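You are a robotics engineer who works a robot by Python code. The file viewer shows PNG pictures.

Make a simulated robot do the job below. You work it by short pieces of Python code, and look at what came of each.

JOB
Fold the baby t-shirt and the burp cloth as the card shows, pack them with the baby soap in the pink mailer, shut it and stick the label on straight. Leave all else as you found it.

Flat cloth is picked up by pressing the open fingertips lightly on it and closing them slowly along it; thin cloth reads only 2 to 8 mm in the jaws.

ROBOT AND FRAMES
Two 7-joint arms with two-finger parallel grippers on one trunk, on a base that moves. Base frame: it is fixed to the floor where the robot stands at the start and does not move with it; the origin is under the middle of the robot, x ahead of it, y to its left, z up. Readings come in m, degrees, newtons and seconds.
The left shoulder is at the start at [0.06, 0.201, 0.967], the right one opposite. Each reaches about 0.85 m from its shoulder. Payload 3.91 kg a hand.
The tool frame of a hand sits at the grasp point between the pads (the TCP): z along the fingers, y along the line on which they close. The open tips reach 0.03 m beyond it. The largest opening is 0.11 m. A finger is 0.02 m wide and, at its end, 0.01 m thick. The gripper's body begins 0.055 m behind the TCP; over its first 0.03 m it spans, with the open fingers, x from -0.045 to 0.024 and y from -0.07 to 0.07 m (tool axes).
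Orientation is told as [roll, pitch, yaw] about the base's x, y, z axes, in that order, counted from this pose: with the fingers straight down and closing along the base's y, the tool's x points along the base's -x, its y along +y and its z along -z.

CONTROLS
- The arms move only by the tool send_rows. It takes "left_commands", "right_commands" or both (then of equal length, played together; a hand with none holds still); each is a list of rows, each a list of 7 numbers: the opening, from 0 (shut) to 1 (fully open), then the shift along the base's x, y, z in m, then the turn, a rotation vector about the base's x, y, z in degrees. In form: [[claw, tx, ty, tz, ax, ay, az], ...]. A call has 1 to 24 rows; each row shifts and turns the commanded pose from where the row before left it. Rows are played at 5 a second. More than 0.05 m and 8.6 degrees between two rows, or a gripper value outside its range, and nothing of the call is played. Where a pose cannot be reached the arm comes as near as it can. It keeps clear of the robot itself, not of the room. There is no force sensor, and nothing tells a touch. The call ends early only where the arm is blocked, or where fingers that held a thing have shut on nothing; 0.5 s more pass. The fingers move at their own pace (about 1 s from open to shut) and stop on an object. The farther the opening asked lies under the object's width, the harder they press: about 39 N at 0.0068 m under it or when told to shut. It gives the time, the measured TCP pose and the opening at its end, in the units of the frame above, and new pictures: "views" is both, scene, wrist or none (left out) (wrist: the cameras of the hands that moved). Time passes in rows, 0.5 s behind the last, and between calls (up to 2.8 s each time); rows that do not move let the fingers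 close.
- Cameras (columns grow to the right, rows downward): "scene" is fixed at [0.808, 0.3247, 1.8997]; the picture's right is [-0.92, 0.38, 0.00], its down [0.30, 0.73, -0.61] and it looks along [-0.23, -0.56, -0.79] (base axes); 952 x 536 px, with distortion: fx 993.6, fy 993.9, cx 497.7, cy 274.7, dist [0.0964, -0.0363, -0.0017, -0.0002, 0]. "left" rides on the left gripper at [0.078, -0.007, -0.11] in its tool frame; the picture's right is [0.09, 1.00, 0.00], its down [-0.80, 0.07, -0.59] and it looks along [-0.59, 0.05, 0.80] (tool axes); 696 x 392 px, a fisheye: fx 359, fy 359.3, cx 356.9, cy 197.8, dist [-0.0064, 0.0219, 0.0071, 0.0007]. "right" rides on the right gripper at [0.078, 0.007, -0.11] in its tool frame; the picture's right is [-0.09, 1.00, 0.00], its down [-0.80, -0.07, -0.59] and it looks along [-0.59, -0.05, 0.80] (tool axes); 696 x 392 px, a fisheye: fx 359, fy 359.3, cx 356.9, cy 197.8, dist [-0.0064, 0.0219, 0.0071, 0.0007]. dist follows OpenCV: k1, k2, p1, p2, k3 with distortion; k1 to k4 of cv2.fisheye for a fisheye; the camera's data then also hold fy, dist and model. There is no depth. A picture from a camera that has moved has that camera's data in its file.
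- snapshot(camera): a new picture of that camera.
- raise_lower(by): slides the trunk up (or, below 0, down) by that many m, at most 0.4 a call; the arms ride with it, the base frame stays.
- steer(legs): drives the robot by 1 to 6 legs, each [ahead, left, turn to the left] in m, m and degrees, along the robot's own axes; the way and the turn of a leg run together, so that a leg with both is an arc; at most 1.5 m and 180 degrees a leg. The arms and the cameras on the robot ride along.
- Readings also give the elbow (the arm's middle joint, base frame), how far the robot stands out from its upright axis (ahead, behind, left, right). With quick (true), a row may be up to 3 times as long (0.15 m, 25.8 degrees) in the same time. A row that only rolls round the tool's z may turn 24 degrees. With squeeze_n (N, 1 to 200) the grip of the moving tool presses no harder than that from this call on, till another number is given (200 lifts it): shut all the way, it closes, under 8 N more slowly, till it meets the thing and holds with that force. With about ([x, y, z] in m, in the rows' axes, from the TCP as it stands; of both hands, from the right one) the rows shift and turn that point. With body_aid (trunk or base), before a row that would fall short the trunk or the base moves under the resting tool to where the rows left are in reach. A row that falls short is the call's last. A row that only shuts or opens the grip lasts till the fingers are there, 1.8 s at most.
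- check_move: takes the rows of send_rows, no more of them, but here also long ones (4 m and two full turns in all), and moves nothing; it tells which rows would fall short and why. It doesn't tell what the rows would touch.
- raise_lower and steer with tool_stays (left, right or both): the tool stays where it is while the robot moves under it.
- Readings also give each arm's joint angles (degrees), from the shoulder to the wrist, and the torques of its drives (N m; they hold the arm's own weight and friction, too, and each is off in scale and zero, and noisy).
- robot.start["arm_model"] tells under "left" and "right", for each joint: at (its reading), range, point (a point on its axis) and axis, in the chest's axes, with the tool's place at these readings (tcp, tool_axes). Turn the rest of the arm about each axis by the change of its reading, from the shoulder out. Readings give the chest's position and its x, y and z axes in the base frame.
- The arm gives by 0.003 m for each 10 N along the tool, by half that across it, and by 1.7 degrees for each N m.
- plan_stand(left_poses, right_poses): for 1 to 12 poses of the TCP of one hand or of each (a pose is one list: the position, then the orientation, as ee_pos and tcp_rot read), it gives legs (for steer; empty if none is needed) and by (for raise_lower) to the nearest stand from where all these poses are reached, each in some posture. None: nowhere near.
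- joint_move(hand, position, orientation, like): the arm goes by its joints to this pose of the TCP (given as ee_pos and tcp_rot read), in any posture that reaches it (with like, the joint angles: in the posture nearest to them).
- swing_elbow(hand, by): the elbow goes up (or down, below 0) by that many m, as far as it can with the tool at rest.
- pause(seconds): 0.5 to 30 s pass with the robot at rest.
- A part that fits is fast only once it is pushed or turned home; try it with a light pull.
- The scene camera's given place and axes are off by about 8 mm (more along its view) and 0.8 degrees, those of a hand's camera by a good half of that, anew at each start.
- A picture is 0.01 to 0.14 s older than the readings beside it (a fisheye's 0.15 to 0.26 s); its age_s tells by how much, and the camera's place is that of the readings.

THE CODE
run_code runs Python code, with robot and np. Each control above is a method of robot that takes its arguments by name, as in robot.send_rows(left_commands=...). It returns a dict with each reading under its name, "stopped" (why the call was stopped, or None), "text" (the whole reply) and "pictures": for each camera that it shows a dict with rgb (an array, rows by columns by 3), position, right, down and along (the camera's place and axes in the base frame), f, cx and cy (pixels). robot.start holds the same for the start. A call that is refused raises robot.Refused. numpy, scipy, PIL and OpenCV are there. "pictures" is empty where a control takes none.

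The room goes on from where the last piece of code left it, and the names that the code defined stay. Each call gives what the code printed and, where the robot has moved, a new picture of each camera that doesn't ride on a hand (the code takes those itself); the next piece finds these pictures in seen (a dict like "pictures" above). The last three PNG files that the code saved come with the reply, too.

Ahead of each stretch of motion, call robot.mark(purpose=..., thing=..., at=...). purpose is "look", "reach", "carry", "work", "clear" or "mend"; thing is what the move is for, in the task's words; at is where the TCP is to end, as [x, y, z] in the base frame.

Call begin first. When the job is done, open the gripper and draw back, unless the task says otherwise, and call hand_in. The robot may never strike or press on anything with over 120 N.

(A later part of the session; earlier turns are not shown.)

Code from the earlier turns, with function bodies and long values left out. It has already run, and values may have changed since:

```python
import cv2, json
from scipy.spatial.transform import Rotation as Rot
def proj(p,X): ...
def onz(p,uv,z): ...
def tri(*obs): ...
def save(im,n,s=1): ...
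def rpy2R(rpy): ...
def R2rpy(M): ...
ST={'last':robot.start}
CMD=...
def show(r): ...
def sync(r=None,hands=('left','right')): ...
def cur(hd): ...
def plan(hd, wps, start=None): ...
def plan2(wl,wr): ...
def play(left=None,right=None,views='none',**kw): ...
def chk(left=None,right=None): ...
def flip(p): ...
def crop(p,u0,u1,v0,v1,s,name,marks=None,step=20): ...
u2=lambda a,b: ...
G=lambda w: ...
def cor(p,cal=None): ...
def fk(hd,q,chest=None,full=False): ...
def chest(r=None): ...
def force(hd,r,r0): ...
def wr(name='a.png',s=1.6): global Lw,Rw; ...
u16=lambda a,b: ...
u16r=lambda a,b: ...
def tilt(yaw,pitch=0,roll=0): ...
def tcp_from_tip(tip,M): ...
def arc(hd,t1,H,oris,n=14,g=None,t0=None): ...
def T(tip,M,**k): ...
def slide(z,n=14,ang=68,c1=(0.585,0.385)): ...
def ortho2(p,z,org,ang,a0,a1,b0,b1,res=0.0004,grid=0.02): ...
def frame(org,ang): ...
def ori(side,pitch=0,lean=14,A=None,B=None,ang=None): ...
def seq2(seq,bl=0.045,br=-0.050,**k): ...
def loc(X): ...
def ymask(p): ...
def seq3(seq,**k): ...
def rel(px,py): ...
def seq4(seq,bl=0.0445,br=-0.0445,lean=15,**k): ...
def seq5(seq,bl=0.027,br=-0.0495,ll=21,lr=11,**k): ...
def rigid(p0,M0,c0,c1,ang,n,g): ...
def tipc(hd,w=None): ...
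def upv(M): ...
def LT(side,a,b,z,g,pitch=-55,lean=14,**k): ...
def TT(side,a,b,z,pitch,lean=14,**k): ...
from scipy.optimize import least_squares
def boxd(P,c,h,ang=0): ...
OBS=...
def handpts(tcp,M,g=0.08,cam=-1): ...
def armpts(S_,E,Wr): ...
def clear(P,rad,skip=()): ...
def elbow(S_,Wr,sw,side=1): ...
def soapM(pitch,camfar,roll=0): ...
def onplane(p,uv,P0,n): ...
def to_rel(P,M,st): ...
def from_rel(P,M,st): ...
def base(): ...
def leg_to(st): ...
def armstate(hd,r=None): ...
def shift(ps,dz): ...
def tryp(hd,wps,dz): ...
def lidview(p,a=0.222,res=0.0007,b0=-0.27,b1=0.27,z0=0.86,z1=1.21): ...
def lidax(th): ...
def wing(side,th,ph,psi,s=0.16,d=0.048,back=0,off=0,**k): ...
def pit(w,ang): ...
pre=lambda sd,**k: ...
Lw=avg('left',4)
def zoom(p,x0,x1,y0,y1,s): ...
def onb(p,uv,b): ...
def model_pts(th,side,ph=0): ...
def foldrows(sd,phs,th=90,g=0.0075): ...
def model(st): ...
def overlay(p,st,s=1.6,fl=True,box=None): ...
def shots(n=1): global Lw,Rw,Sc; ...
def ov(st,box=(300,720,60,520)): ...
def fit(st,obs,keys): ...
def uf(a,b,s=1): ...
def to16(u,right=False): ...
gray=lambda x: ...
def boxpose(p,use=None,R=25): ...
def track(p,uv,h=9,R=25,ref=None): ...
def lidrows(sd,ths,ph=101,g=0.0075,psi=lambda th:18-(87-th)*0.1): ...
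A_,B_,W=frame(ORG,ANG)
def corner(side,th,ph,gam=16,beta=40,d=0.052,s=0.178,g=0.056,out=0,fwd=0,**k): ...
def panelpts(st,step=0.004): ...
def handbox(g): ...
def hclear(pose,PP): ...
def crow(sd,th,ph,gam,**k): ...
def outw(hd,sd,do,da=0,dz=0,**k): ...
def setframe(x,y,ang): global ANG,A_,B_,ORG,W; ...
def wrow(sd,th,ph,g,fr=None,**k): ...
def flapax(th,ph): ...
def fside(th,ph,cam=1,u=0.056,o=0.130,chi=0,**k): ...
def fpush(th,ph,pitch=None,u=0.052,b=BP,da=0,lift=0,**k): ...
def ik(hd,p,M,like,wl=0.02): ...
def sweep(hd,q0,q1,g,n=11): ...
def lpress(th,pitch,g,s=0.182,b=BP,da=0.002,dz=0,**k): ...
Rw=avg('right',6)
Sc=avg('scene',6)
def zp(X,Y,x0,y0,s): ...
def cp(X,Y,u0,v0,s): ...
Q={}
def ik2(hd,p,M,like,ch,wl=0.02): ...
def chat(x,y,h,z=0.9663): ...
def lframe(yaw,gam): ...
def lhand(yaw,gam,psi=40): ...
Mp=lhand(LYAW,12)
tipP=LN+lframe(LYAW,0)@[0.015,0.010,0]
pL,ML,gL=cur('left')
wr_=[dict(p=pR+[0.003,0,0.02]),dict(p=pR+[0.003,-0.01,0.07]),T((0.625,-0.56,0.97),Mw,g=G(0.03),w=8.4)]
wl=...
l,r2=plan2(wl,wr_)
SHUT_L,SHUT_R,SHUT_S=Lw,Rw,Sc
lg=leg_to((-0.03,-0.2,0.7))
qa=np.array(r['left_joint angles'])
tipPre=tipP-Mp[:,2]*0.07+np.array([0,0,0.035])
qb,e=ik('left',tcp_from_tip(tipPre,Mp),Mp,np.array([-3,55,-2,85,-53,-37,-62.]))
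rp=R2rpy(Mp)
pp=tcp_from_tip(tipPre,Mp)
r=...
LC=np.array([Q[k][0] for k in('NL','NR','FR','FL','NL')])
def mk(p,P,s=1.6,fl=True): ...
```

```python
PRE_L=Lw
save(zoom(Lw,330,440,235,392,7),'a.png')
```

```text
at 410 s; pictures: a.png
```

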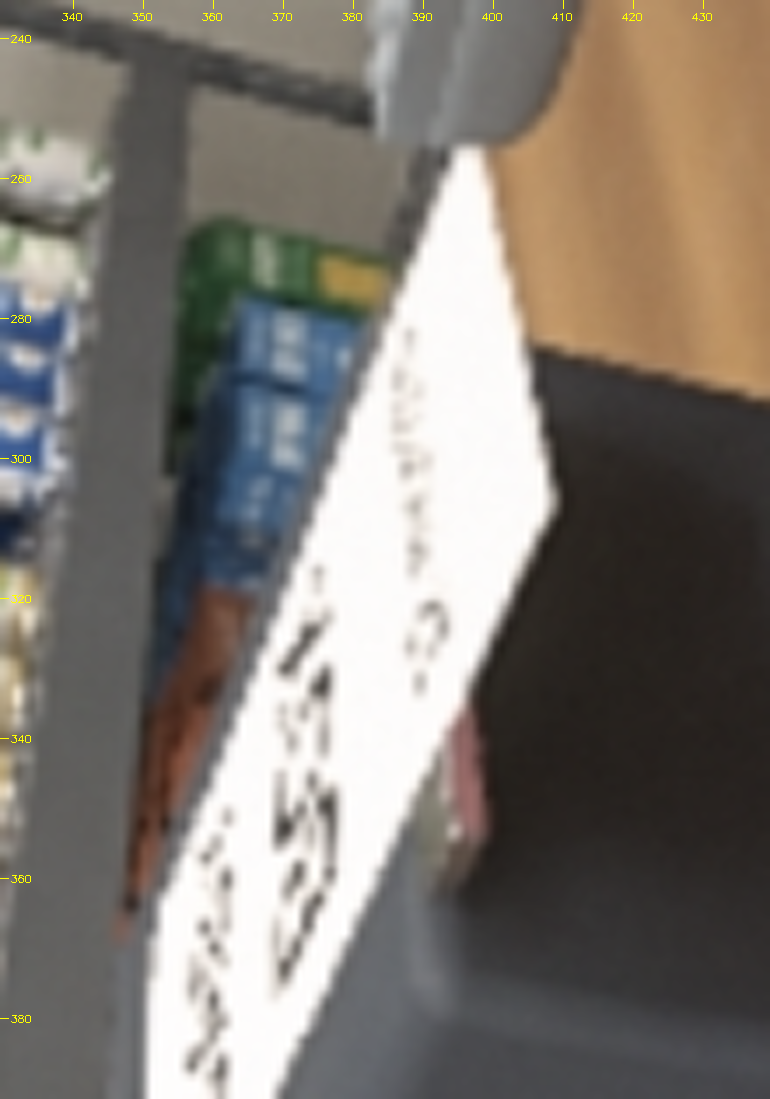

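```python
a=tri((cor(Lw),zp(558,500,330,235,7)),(cor(Sc),cp(974,434,265,425,6))); print('NL',a)
a=tri((cor(Lw),zp(150,925,330,235,7)),(cor(Sc),cp(233,355,265,425,6))); print('FR',a)
a=tri((cor(Lw),zp(478,100,330,235,7)),(cor(Sc),cp(806,98,265,425,6))); print('NR~',a)
for k,uv in dict(NL=(974,434),NR=(806,98),FR=(233,355),barL=(879,548),barR=(664,101)).items(): print(k,np.round(onz(cor(Sc),cp(*uv,265,425,6),0.8725),4))
# check the scene calibration with the left fingertips
p,M,g=cur('left'); c=upv(M); tips=[p+M[:,2]*0.03+c*s*(0.017+d)+M[:,0]*x for s in(1,-1) for d in (0,0.01) for x in(-0.01,0.01)]
crop(Sc,390,560,425,536,6,'b.png',marks=proj(cor(Sc),np.array(tips)))
```

```text
NL (array([ 0.6957, -0.139 ,  0.8719]), [0.0012, 0.0012])
FR (array([ 0.8163, -0.2056,  0.8745]), [0.001, 0.001])
NR~ (array([ 0.7006, -0.216 ,  0.8721]), [0.0023, 0.0023])
NL [ 0.6967 -0.1378  0.8725]
NR [ 0.7026 -0.2144  0.8725]
FR [ 0.8169 -0.2057  0.8725]
barL [ 0.7201 -0.1239  0.8725]
barR [ 0.7277 -0.2243  0.8725]
at 410 s; pictures: b.png
```

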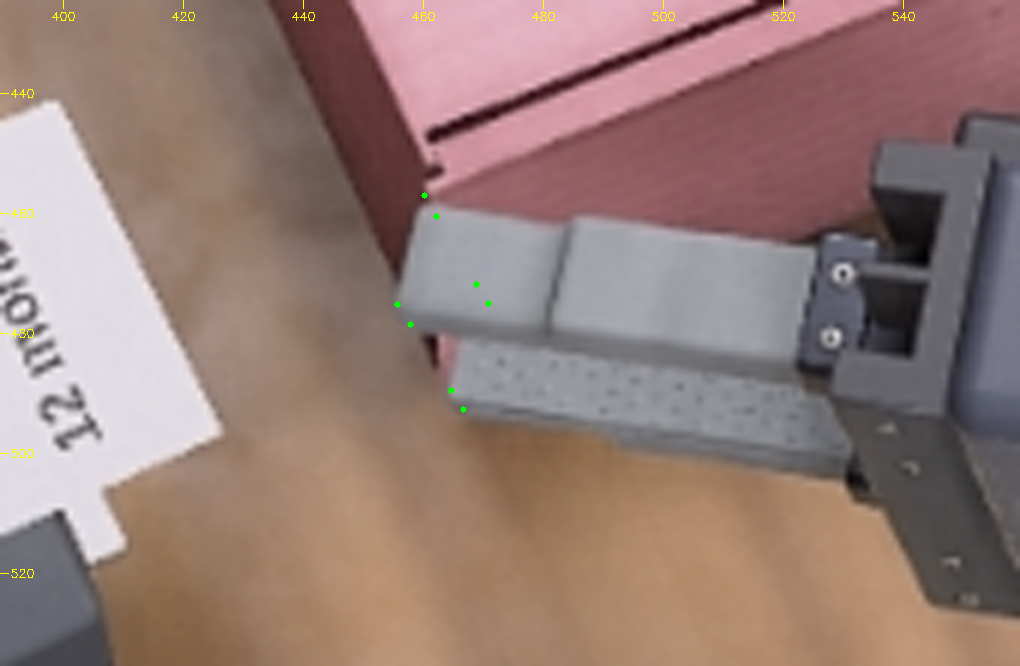

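```python
LN=np.array([0.6993,-0.1765,0.8725]); LYAW=4.4
Mp=lhand(LYAW,12); tipP=LN+lframe(LYAW,0)@[0.0145,0.012,0]
wp=[T(tipP-Mp[:,2]*0.045+[0,0,0.004],Mp,v=0.025),T(tipP-Mp[:,2]*0.02,Mp,v=0.015),T(tipP,Mp,v=0.010)]
pa=plan('left',wp)
for p,M,g in pa: print(np.round(p+0.03*M[:,2],4),clear(*handpts(p,M,0.034),skip=('label',)))
if chk(pa):
    robot.mark(purpose='reach',thing='label',at=[float(x) for x in pa[-1][0]])
    r=play(pa); shots(3)
    save(np.vstack([mk(Lw,LC),mk(Rw,LC)]),'a.png'); crop(Sc,350,560,410,536,5,'b.png')
```

```text
[ 0.6672 -0.1307  0.9019] (0.025, 'box')
[ 0.677  -0.1372  0.8837] (0.025, 'box')
[ 0.687  -0.1445  0.8797] (0.023, 'table')
[ 0.6969 -0.1518  0.8757] (0.019, 'table')
[ 0.7049 -0.1576  0.8741] (0.018, 'table')
[ 0.7128 -0.1634  0.8725] (0.015, 'box')
every row is in reach
left pos [0.6889, -0.1461, 0.8771] rot [80.7, -7.8, -124.9] open 0.034 | err mm [-0.  -0.2 -0.2] | q [-2.8, 59.7, -1.2, 79.4, -51.1, -37.9, -65.4] tq [-6.28, -18.2, 3.17, -4.71, 0.11, -0.98, -0.06] elb [0.318, 0.055, 1.132]
right pos [0.5452, -0.4232, 0.999] rot [-9.9, -8.2, 93.4] open 0.0294 | err mm [ 0.2 -0.4 -0.2] | q [16.3, 32.6, 31.5, 69.7, -30.3, 75.4, -77.5] tq [-4.21, -9.22, 3.6, -7.58, 0.14, -0.17, 0.16] elb [0.209, -0.539, 1.217]
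t 411.7 stopped None
at 412 s; pictures: scene, a.png, b.png
```

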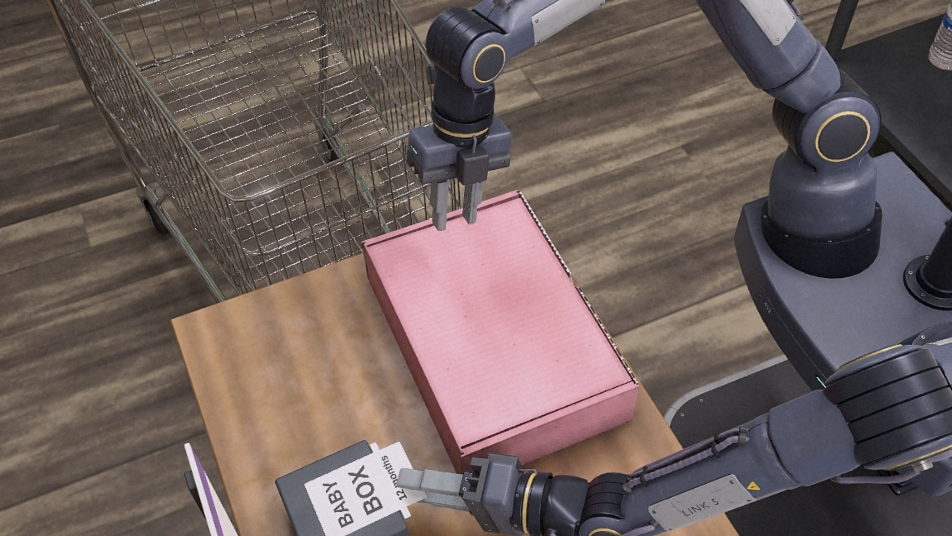

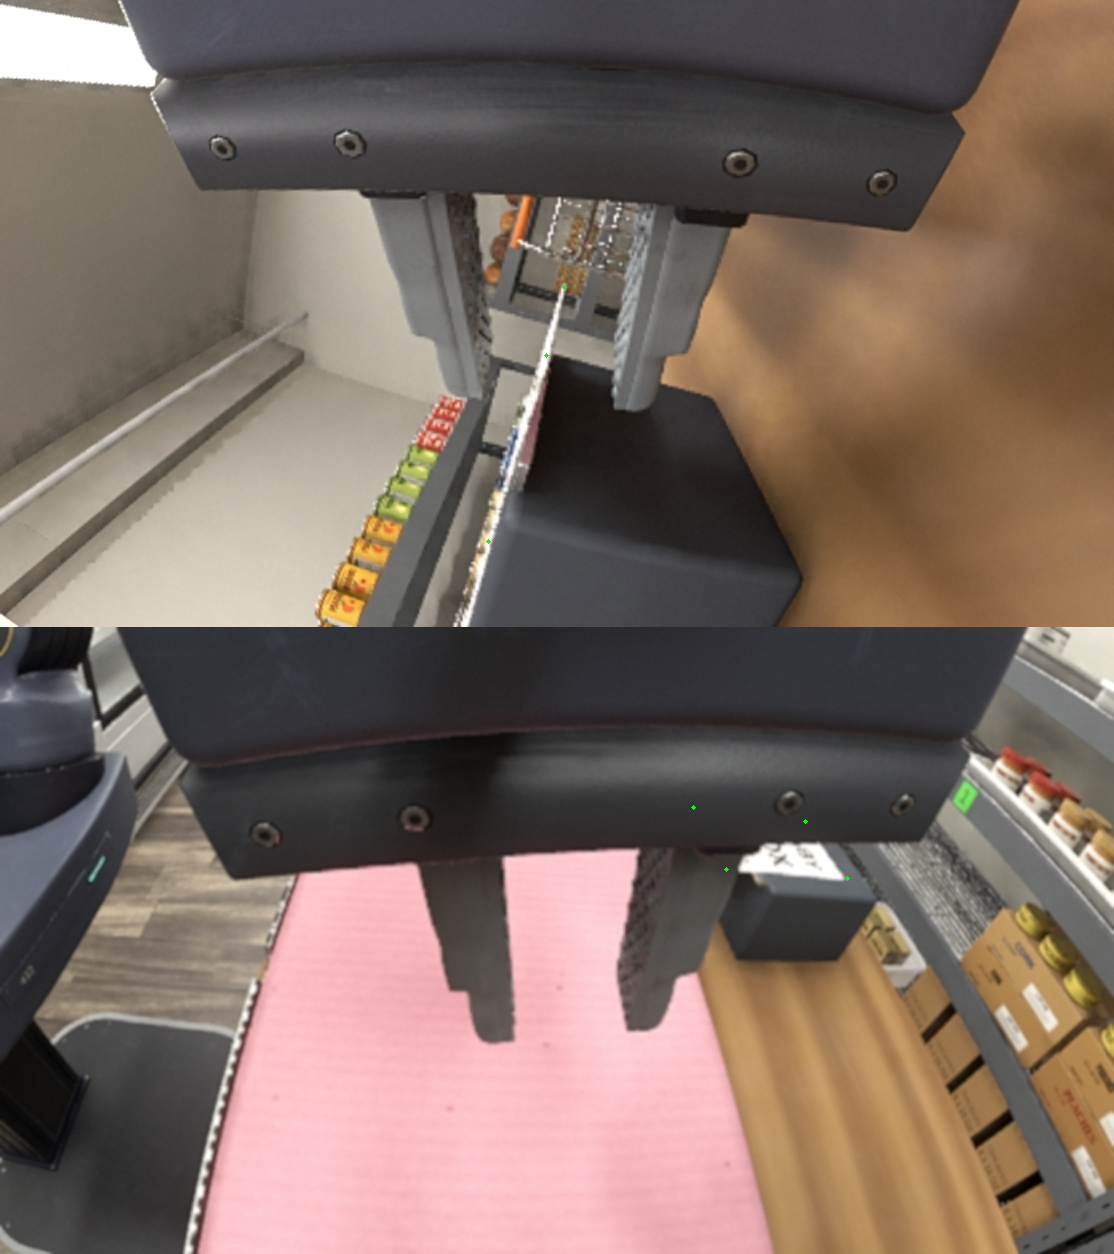

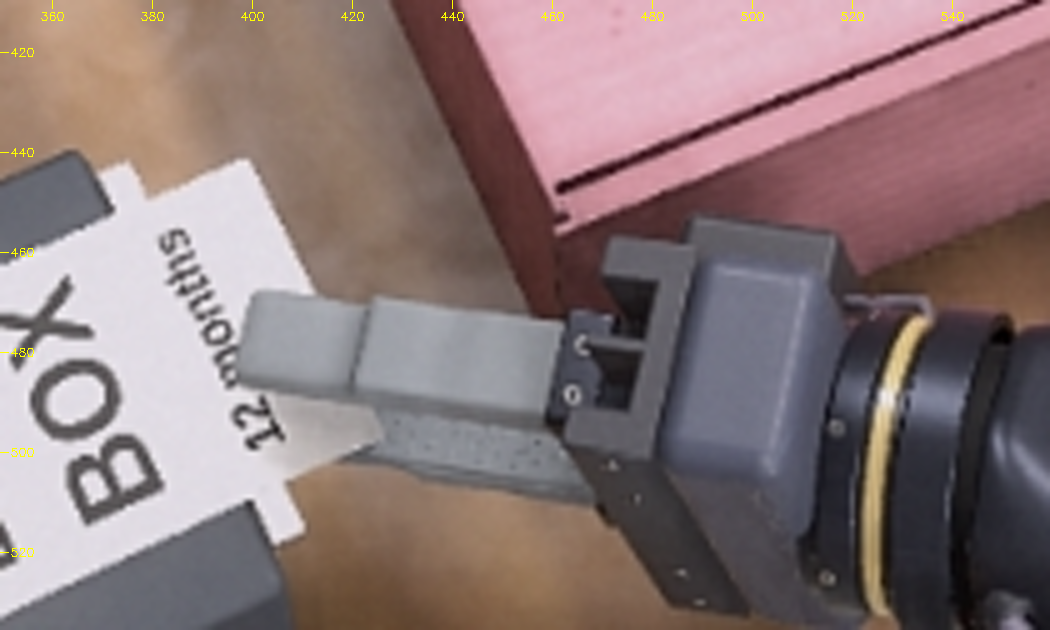

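```python
r_open=ST['last']
robot.mark(purpose='reach',thing='label',at=[float(x) for x in cur('left')[0]])
r=play(plan('left',[dict(g=0.0)])); shots(3); print(force('left',r,r_open))
save(mk(Lw,LC,2),'a.png'); crop(Sc,265,475,410,536,5,'b.png')
```

```text
left pos [0.6895, -0.146, 0.8837] rot [81.9, -7.5, -125.0] open 0.0003 | err mm [ 0.6 -0.1  6.4] | q [-2.8, 59.6, -1.1, 79.2, -50.7, -38.8, -66.0] tq [-3.9, -10.26, 0.95, -1.33, -0.34, 1.2, 0.09] elb [0.317, 0.056, 1.133]
right pos [0.5449, -0.4231, 0.999] rot [-9.9, -8.2, 93.4] open 0.0294 | err mm [-0.1 -0.3 -0.2] | q [16.3, 32.8, 31.5, 69.6, -30.3, 75.4, -77.5] tq [-4.43, -9.09, 3.49, -7.87, 0.14, -0.09, 0.15] elb [0.21, -0.539, 1.216]
t 412.7 stopped None
[-3.   1.7 12.2]
at 413 s; pictures: scene, a.png, b.png
```

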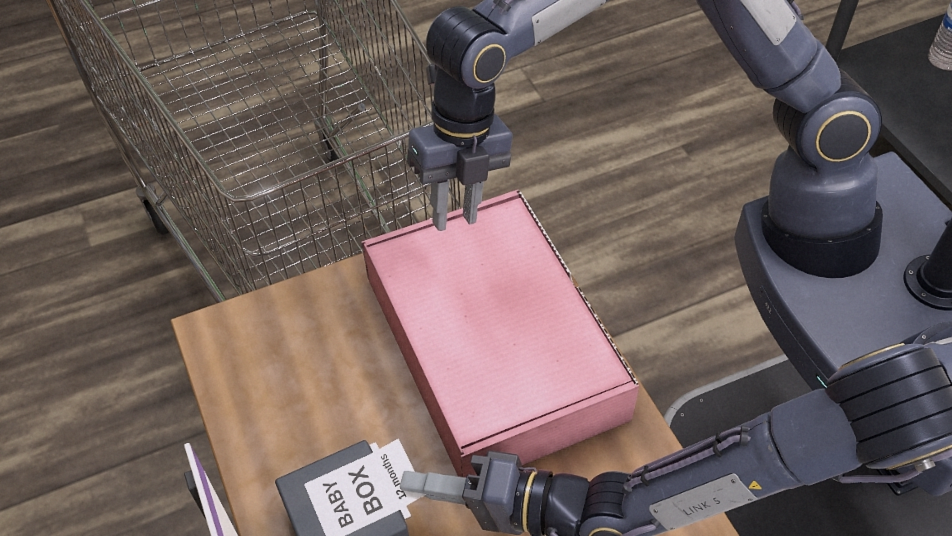

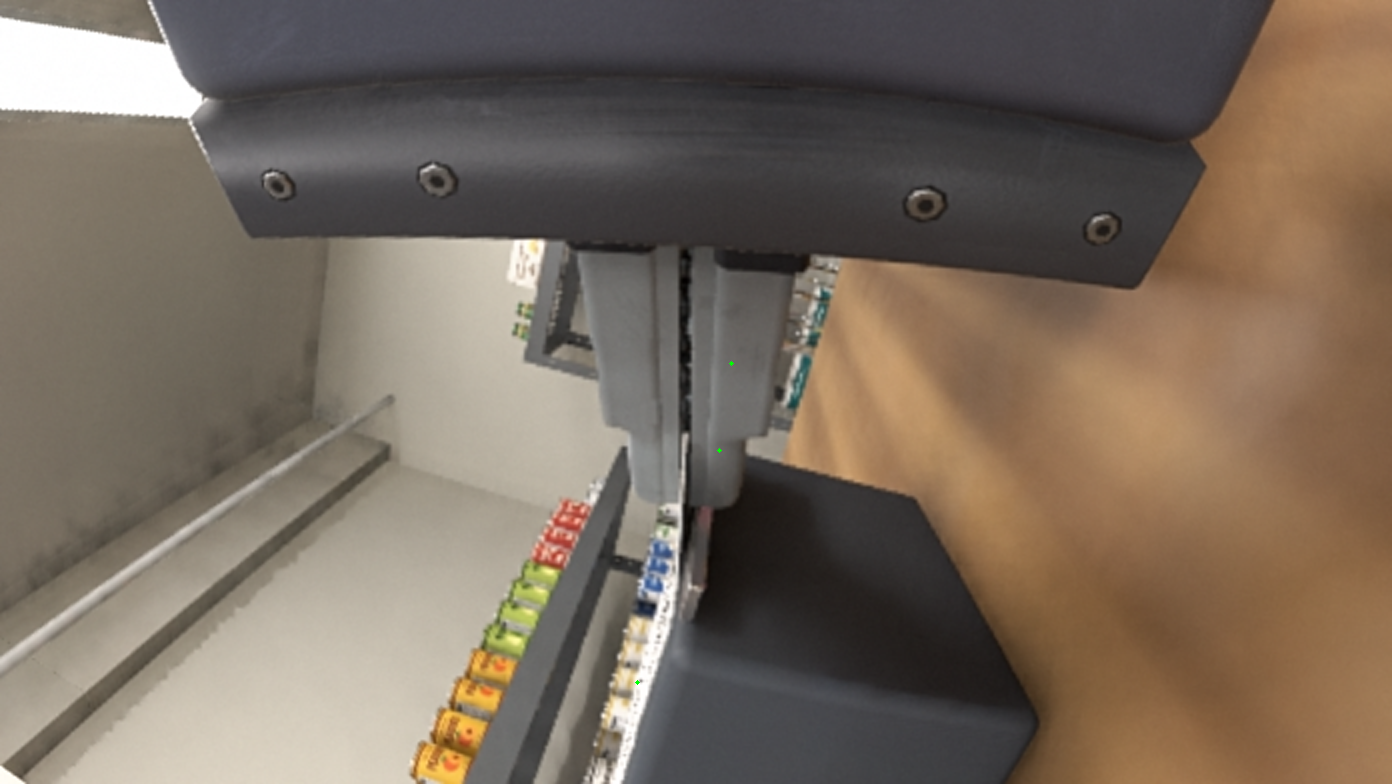

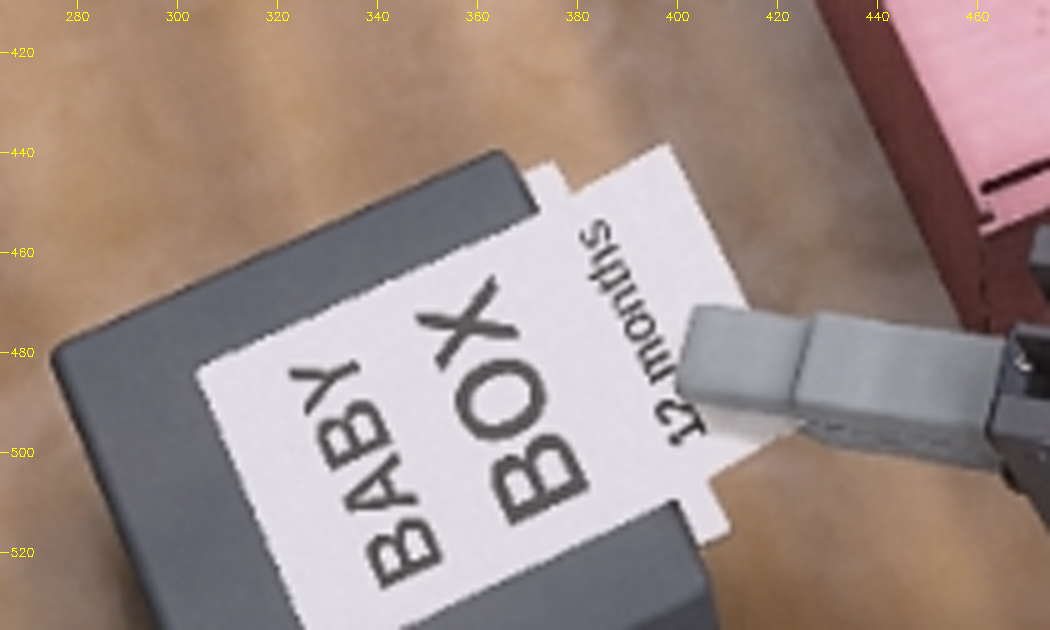

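```python
Fl=lframe(LYAW,0)
wp=[T(tipP+Fl@[0.0005,0,0.007],Mp,v=0.008),T(tipP+Fl@[0.0015,0,0.015],Mp,v=0.005),T(tipP+Fl@[0.003,0,0.024],Mp,v=0.005)]
pa=plan('left',wp)
robot.mark(purpose='work',thing='label',at=[float(x) for x in pa[-1][0]])
r=play(pa); shots(3); print(force('left',r,r_open))
save(mk(Lw,LC,2),'a.png'); crop(Sc,265,475,410,536,5,'b.png')
```

```text
left pos [0.6921, -0.1456, 0.9018] rot [80.6, -7.9, -124.9] open 0.0003 | err mm [0.2 0.1 0.5] | q [-3.4, 57.2, -0.7, 79.1, -53.1, -35.4, -62.5] tq [-6.17, -17.15, 3.22, -5.32, 0.04, -0.89, -0.03] elb [0.31, 0.057, 1.145]
right pos [0.5451, -0.4231, 0.9991] rot [-9.9, -8.2, 93.4] open 0.0294 | err mm [ 0.1 -0.3 -0.1] | q [16.3, 32.6, 31.5, 69.7, -30.3, 75.4, -77.5] tq [-4.35, -9.53, 3.53, -7.23, 0.14, -0.21, 0.16] elb [0.209, -0.539, 1.217]
t 414.1 stopped None
[-3.2  1.4  1.3]
at 414 s; pictures: scene, a.png, b.png
```

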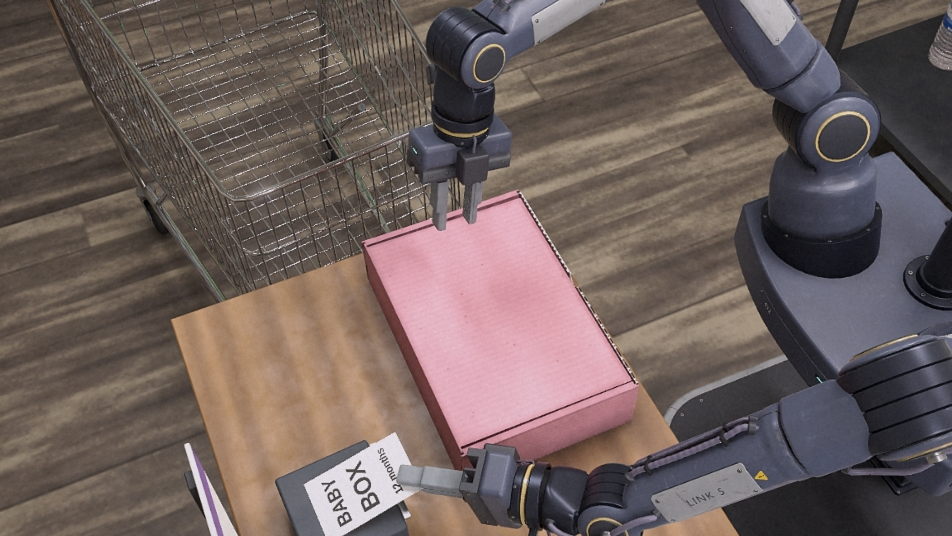

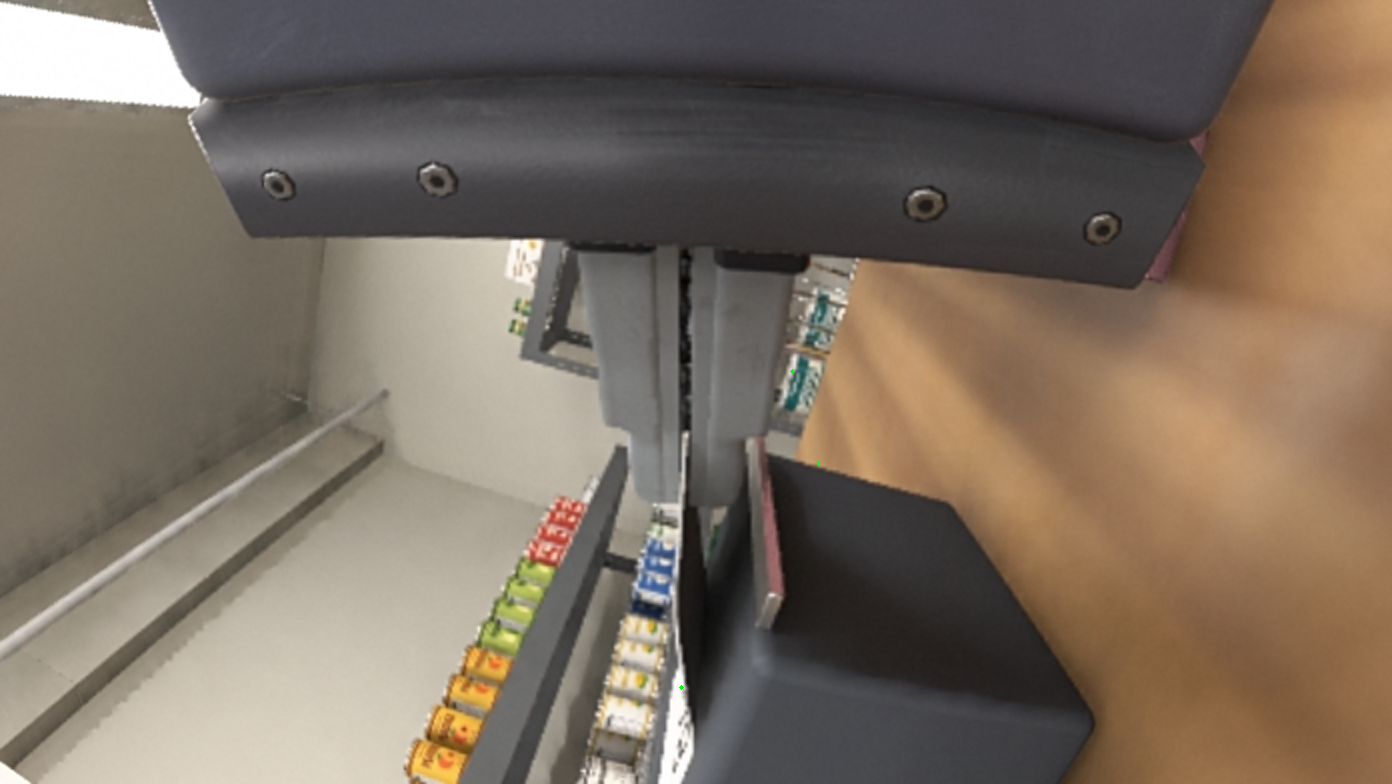

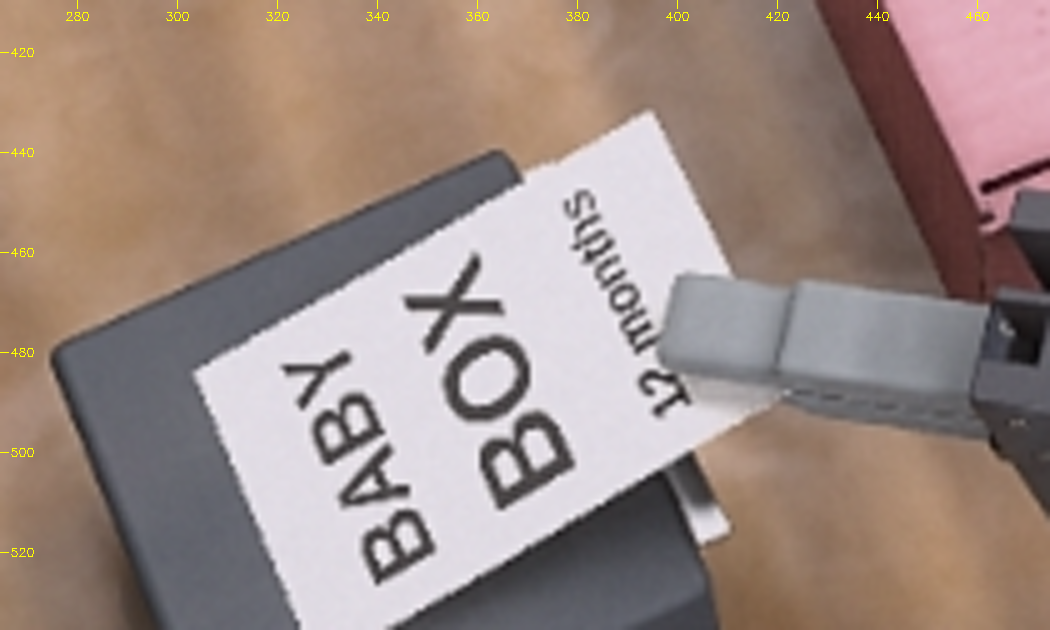

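```python
wp=[T(tipP+Fl@[0.005,0,0.032],Mp,v=0.008),T(tipP+Fl@[0.006,0,0.045],Mp,v=0.012),T(tipP+Fl@[0.0,0,0.075],Mp,v=0.02)]
pa=plan('left',wp)
robot.mark(purpose='carry',thing='label',at=[float(x) for x in pa[-1][0]])
r=play(pa); shots(3); print(force('left',r,r_open))
save(mk(Lw,LC,2),'a.png'); crop(Sc,265,475,380,536,5,'b.png')
```

```text
left pos [0.6893, -0.1454, 0.9522] rot [80.6, -7.9, -124.9] open 0.0003 | err mm [ 0.4  0.5 -0.1] | q [-4.7, 51.3, 0.4, 80.1, -56.8, -30.9, -57.2] tq [-5.97, -17.24, 3.53, -5.81, 0.06, -0.87, 0.0] elb [0.289, 0.062, 1.173]
right pos [0.5452, -0.4231, 0.999] rot [-9.9, -8.2, 93.4] open 0.0294 | err mm [ 0.2 -0.3 -0.2] | q [16.3, 32.7, 31.5, 69.7, -30.3, 75.5, -77.5] tq [-4.28, -9.01, 3.52, -7.8, 0.13, -0.17, 0.15] elb [0.209, -0.539, 1.217]
t 415.7 stopped None
[-5.1  1.8  1.1]
at 416 s; pictures: scene, a.png, b.png
```

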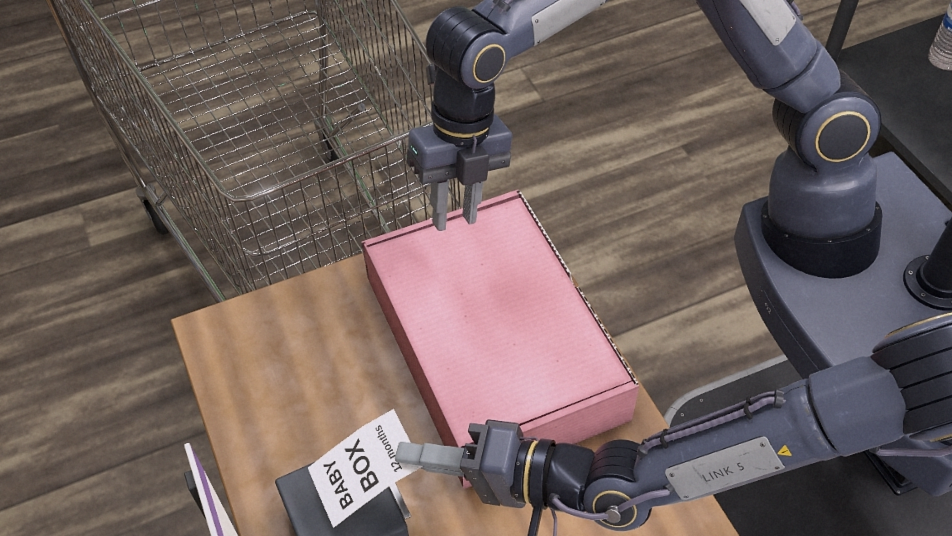

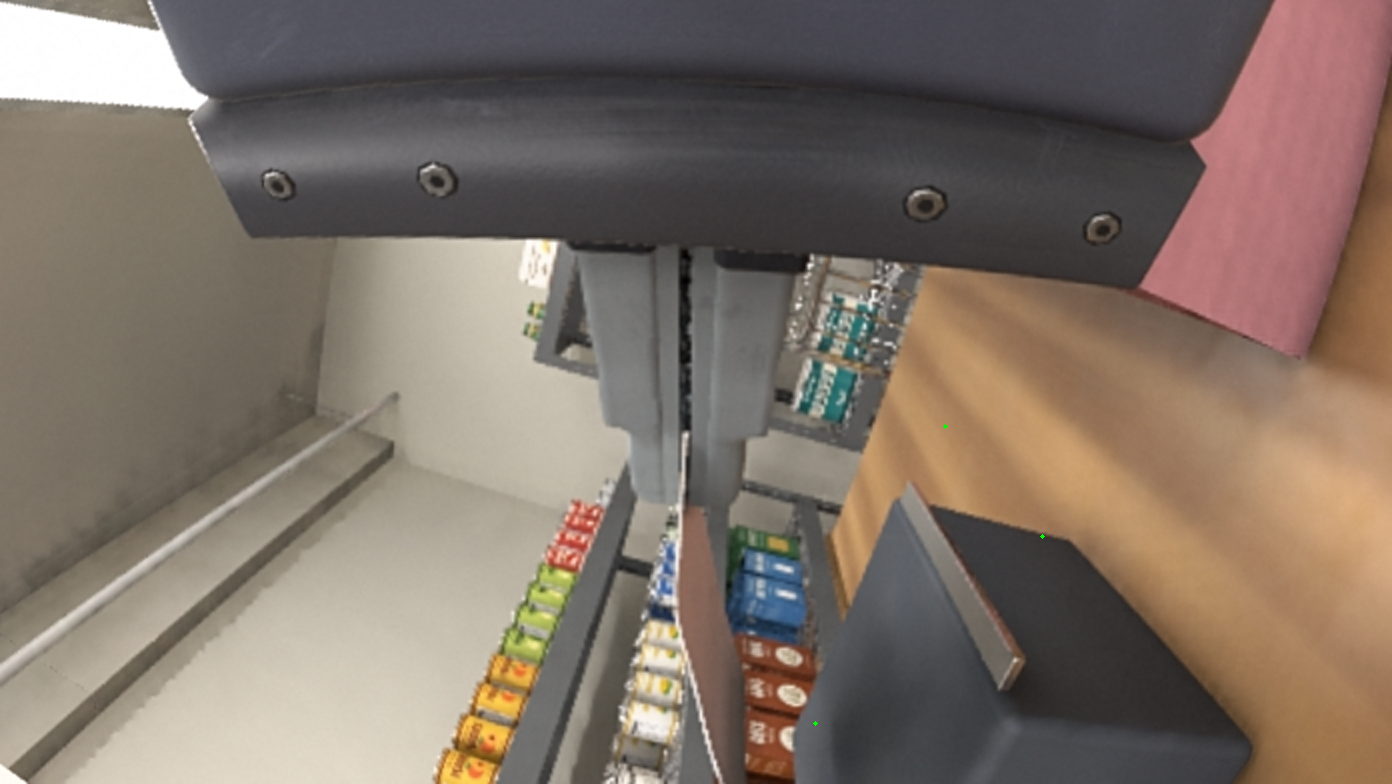

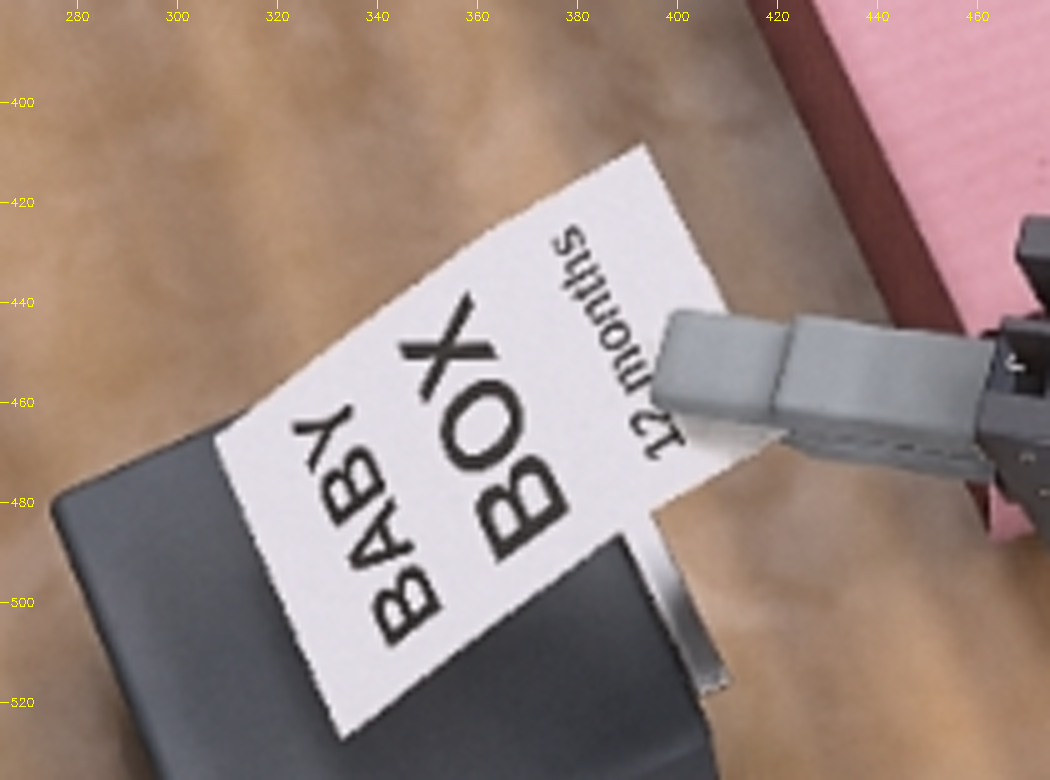

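```python
from scipy.ndimage import map_coordinates
def edgefit(p,P0,P1,z,half=0.004,n=40,mode='grad',ch=None):
    # line on plane z between rough points; returns refined points
    q=cor(p); im=p['rgb'].astype(float); im=im.mean(2) if ch is None else im@np.array(ch,float)
    P0=np.array(P0,float);P1=np.array(P1,float); d=(P1-P0)/np.linalg.norm(P1-P0); nn=np.array([-d[1],d[0]]); ts=np.linspace(-half,half,41); out=[]
    for s in np.linspace(0,1,n):
        c=P0+(P1-P0)*s; X=np.c_[c+ts[:,None]*nn,np.full(41,z)]; u=proj(q,X); v=map_coordinates(im,[u[:,1],u[:,0]],order=3,mode='nearest')
        w=np.abs(np.gradient(v)) if mode=='grad' else v.max()-v
        w=np.clip(w-0.5*w.max(),0,None); out.append(c+nn*(w@ts)/w.sum())
    out=np.array(out)
    for _ in range(3):
        m=out.mean(0); dd=np.linalg.svd(out-m)[2][0]; dd*=np.sign(dd@d); e=(out-m)@[-dd[1],dd[0]]; out=out[np.abs(e)<max(2*e.std(),1e-4)]
    return m,np.degrees(np.arctan2(dd[1],dd[0])),e.std()
for nm,a,b,md in (('gapL',(0.01,0.160),(0.21,0.160),'dark'),('gapR',(0.01,-0.158),(0.21,-0.158),'dark'),('back',(0.222,-0.15),(0.222,0.15),'grad')):
    m,an,e=edgefit(SHUT_S if nm!='gapR' else Sc,W(*a,0)[:2],W(*b,0)[:2],0.883,mode=md); print(nm,np.round(loc(np.r_[m,0.883]),4),round(an,2),round(e,4))
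LWD=0.0775; LSG=0.0383
def label_pts(tip,yaw,angs,s0=0.0145,b0=0.012):
    Rz=Rot.from_euler('z',yaw,degrees=True).as_matrix(); d=[Rz@[np.cos(np.radians(a)),0,-np.sin(np.radians(a))] for a in angs]; bb=Rz[:,1]
    c=[tip-d[0]*s0-bb*b0]
    for k in range(3): c.append(c[-1]+d[k]*LSG)
    c=np.array(c); return c+bb*LWD/2,c-bb*LWD/2
r=ST['last']; tipN=np.array(r['left_ee_pos'])+0.03*rpy2R(r['left_tcp_rot'])[:,2]
obs=[(Sc,1,0,cp(643,143,265,380,5)),(Sc,1,3,cp(213,437,265,380,5)),(Sc,0,3,cp(342,742,265,380,5)),(Sc,0,0,cp(790,431,265,380,5)),(Lw,0,0,uf(687,432,2))]
def res(v):
    P=label_pts(tipN,v[0],[12,v[1],v[1]+3],v[2],v[3]); return np.concatenate([proj(cor(p),P[s][i][None])[0]-np.array(u) for p,s,i,u in obs])
o=least_squares(res,[4.4,25,0.0145,0.012],x_scale=[1,1,0.001,0.001]); print(o.x,np.round(o.fun,1))
P=label_pts(tipN,o.x[0],[12,o.x[1],o.x[1]+3],o.x[2],o.x[3]); print(np.round(P,4))
save(mk(Lw,np.vstack(P),2),'a.png'); crop(Sc,265,475,380,536,5,'b.png',marks=proj(cor(Sc),np.vstack(P)))
```

```text
gapL [0.1215 0.1576 0.883 ] 1.09 0.0001
gapR [ 0.1127 -0.1606  0.883 ] 0.94 0.0001
back [0.2224 0.0081 0.883 ] 91.23 0.0001
[ 5.6496 24.3537  0.0158  0.0115] [-0.  -1.4 -1.   0.4  0.9 -0.2  1.8 -1.3  3.1 -0.8]
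[[[ 0.6952 -0.1373  0.9506]
  [ 0.7324 -0.1336  0.9427]
  [ 0.7672 -0.1302  0.9269]
  [ 0.801  -0.1268  0.9093]]

 [[ 0.7028 -0.2144  0.9506]
  [ 0.7401 -0.2107  0.9427]
  [ 0.7748 -0.2073  0.9269]
  [ 0.8086 -0.2039  0.9093]]]
at 416 s; pictures: a.png, b.png
```

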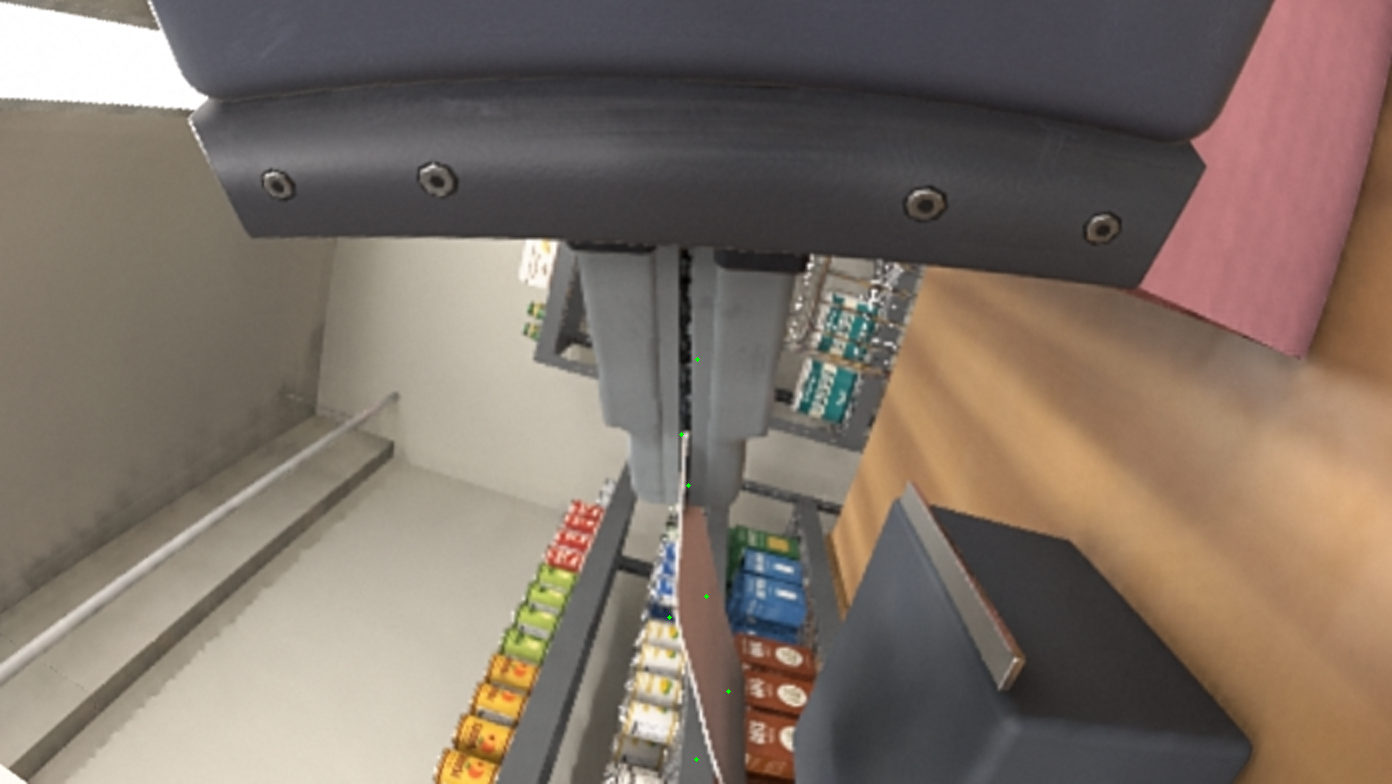

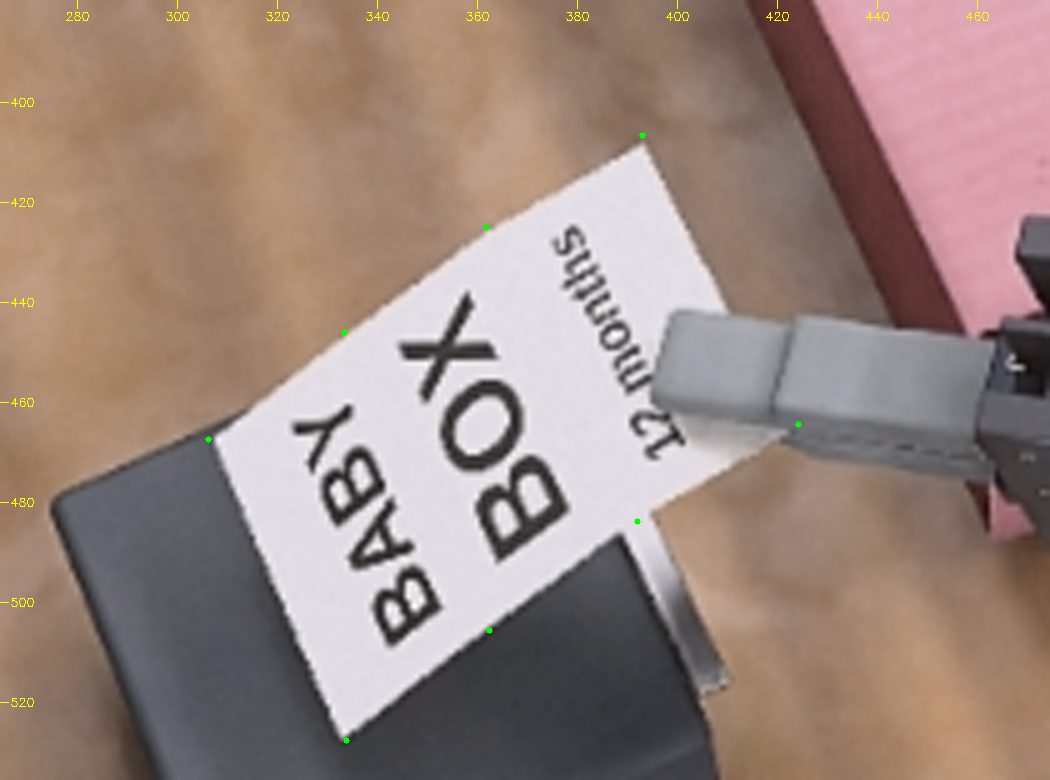

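```python
setframe(0.4255,-0.3372,1.1)
OBS['box']=(W(0.1095,0,0.842),(0.113,0.17,0.042),1.1)
ZL=0.884; YH=1.1-0.4
def lpose(a,h,gam,b=0.012,yaw=None,**k): return T(W(a,b,ZL+h),lhand(YH if yaw is None else yaw,gam),**k)
def rail(pose):
    p,M,g=pose; P=np.array([[x,y,z] for x in np.linspace(-0.035,0.024,7) for y in np.linspace(-0.07,0.07,29) for z in(-0.055,-0.07,-0.085)])@M.T+p
    return round(float(boxd(P,*OBS['box']).min()),4)
wp=[T((0.69,-0.18,0.968),lhand(4,14),v=0.025),T((0.61,-0.25,0.976),lhand(2.5,19),v=0.035),lpose(0.098,0.082,25,b=0.025,v=0.035),lpose(0.088,0.073,26,v=0.015)]
pa=plan('left',wp)
for q_ in pa: print(np.round(loc(q_[0]+0.03*q_[1][:,2]),3),rail(q_),clear(*handpts(q_[0],q_[1],0),skip=('label',)))
if chk(pa):
    robot.mark(purpose='carry',thing='label',at=[float(x) for x in pa[-1][0]])
    r=play(pa); shots(4)
    tipN=np.array(r['left_ee_pos'])+0.03*rpy2R(r['left_tcp_rot'])[:,2]; P=np.vstack(label_pts(tipN,1.1,[26,37.5,40.5]))
    save(np.vstack([mk(Lw,P),mk(Rw,P)]),'a.png'); crop(Sc,420,600,240,400,6,'b.png',marks=proj(cor(Sc),P))
```

```text
[0.279 0.16  0.958] 0.0282 (0.039, 'box')
[0.267 0.152 0.968] 0.0376 (0.043, 'box')
[0.247 0.135 0.97 ] 0.0383 (0.04, 'box')
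[0.227 0.118 0.972] 0.0383 (0.041, 'box')
[0.206 0.101 0.974] 0.0385 (0.042, 'box')
[0.186 0.084 0.976] 0.042 (0.046, 'box')
[0.157 0.064 0.973] 0.0411 (0.045, 'box')
[0.127 0.045 0.969] 0.0403 (0.045, 'box')
[0.098 0.025 0.966] 0.0396 (0.045, 'box')
[0.093 0.018 0.961] 0.0357 (0.041, 'box')
[0.088 0.012 0.957] 0.0319 (0.037, 'box')
every row is in reach
left pos [0.4924, -0.3039, 0.9671] rot [69.6, -16.3, -126.3] open 0.0003 | err mm [0.  0.6 0. ] | q [-39.3, 38.3, -9.7, 109.9, -14.0, -26.7, -74.3] tq [-4.23, -11.46, 1.86, -5.54, -0.03, -0.99, -0.06] elb [0.19, -0.025, 1.262]
right pos [0.5452, -0.4235, 0.9989] rot [-9.9, -8.2, 93.4] open 0.0294 | err mm [ 0.2 -0.7 -0.3] | q [16.2, 32.8, 31.5, 69.6, -30.3, 75.5, -77.5] tq [-4.12, -9.57, 3.58, -7.08, 0.17, -0.23, 0.15] elb [0.21, -0.539, 1.216]
t 418.3 stopped None
at 418 s; pictures: scene, a.png, b.png
```

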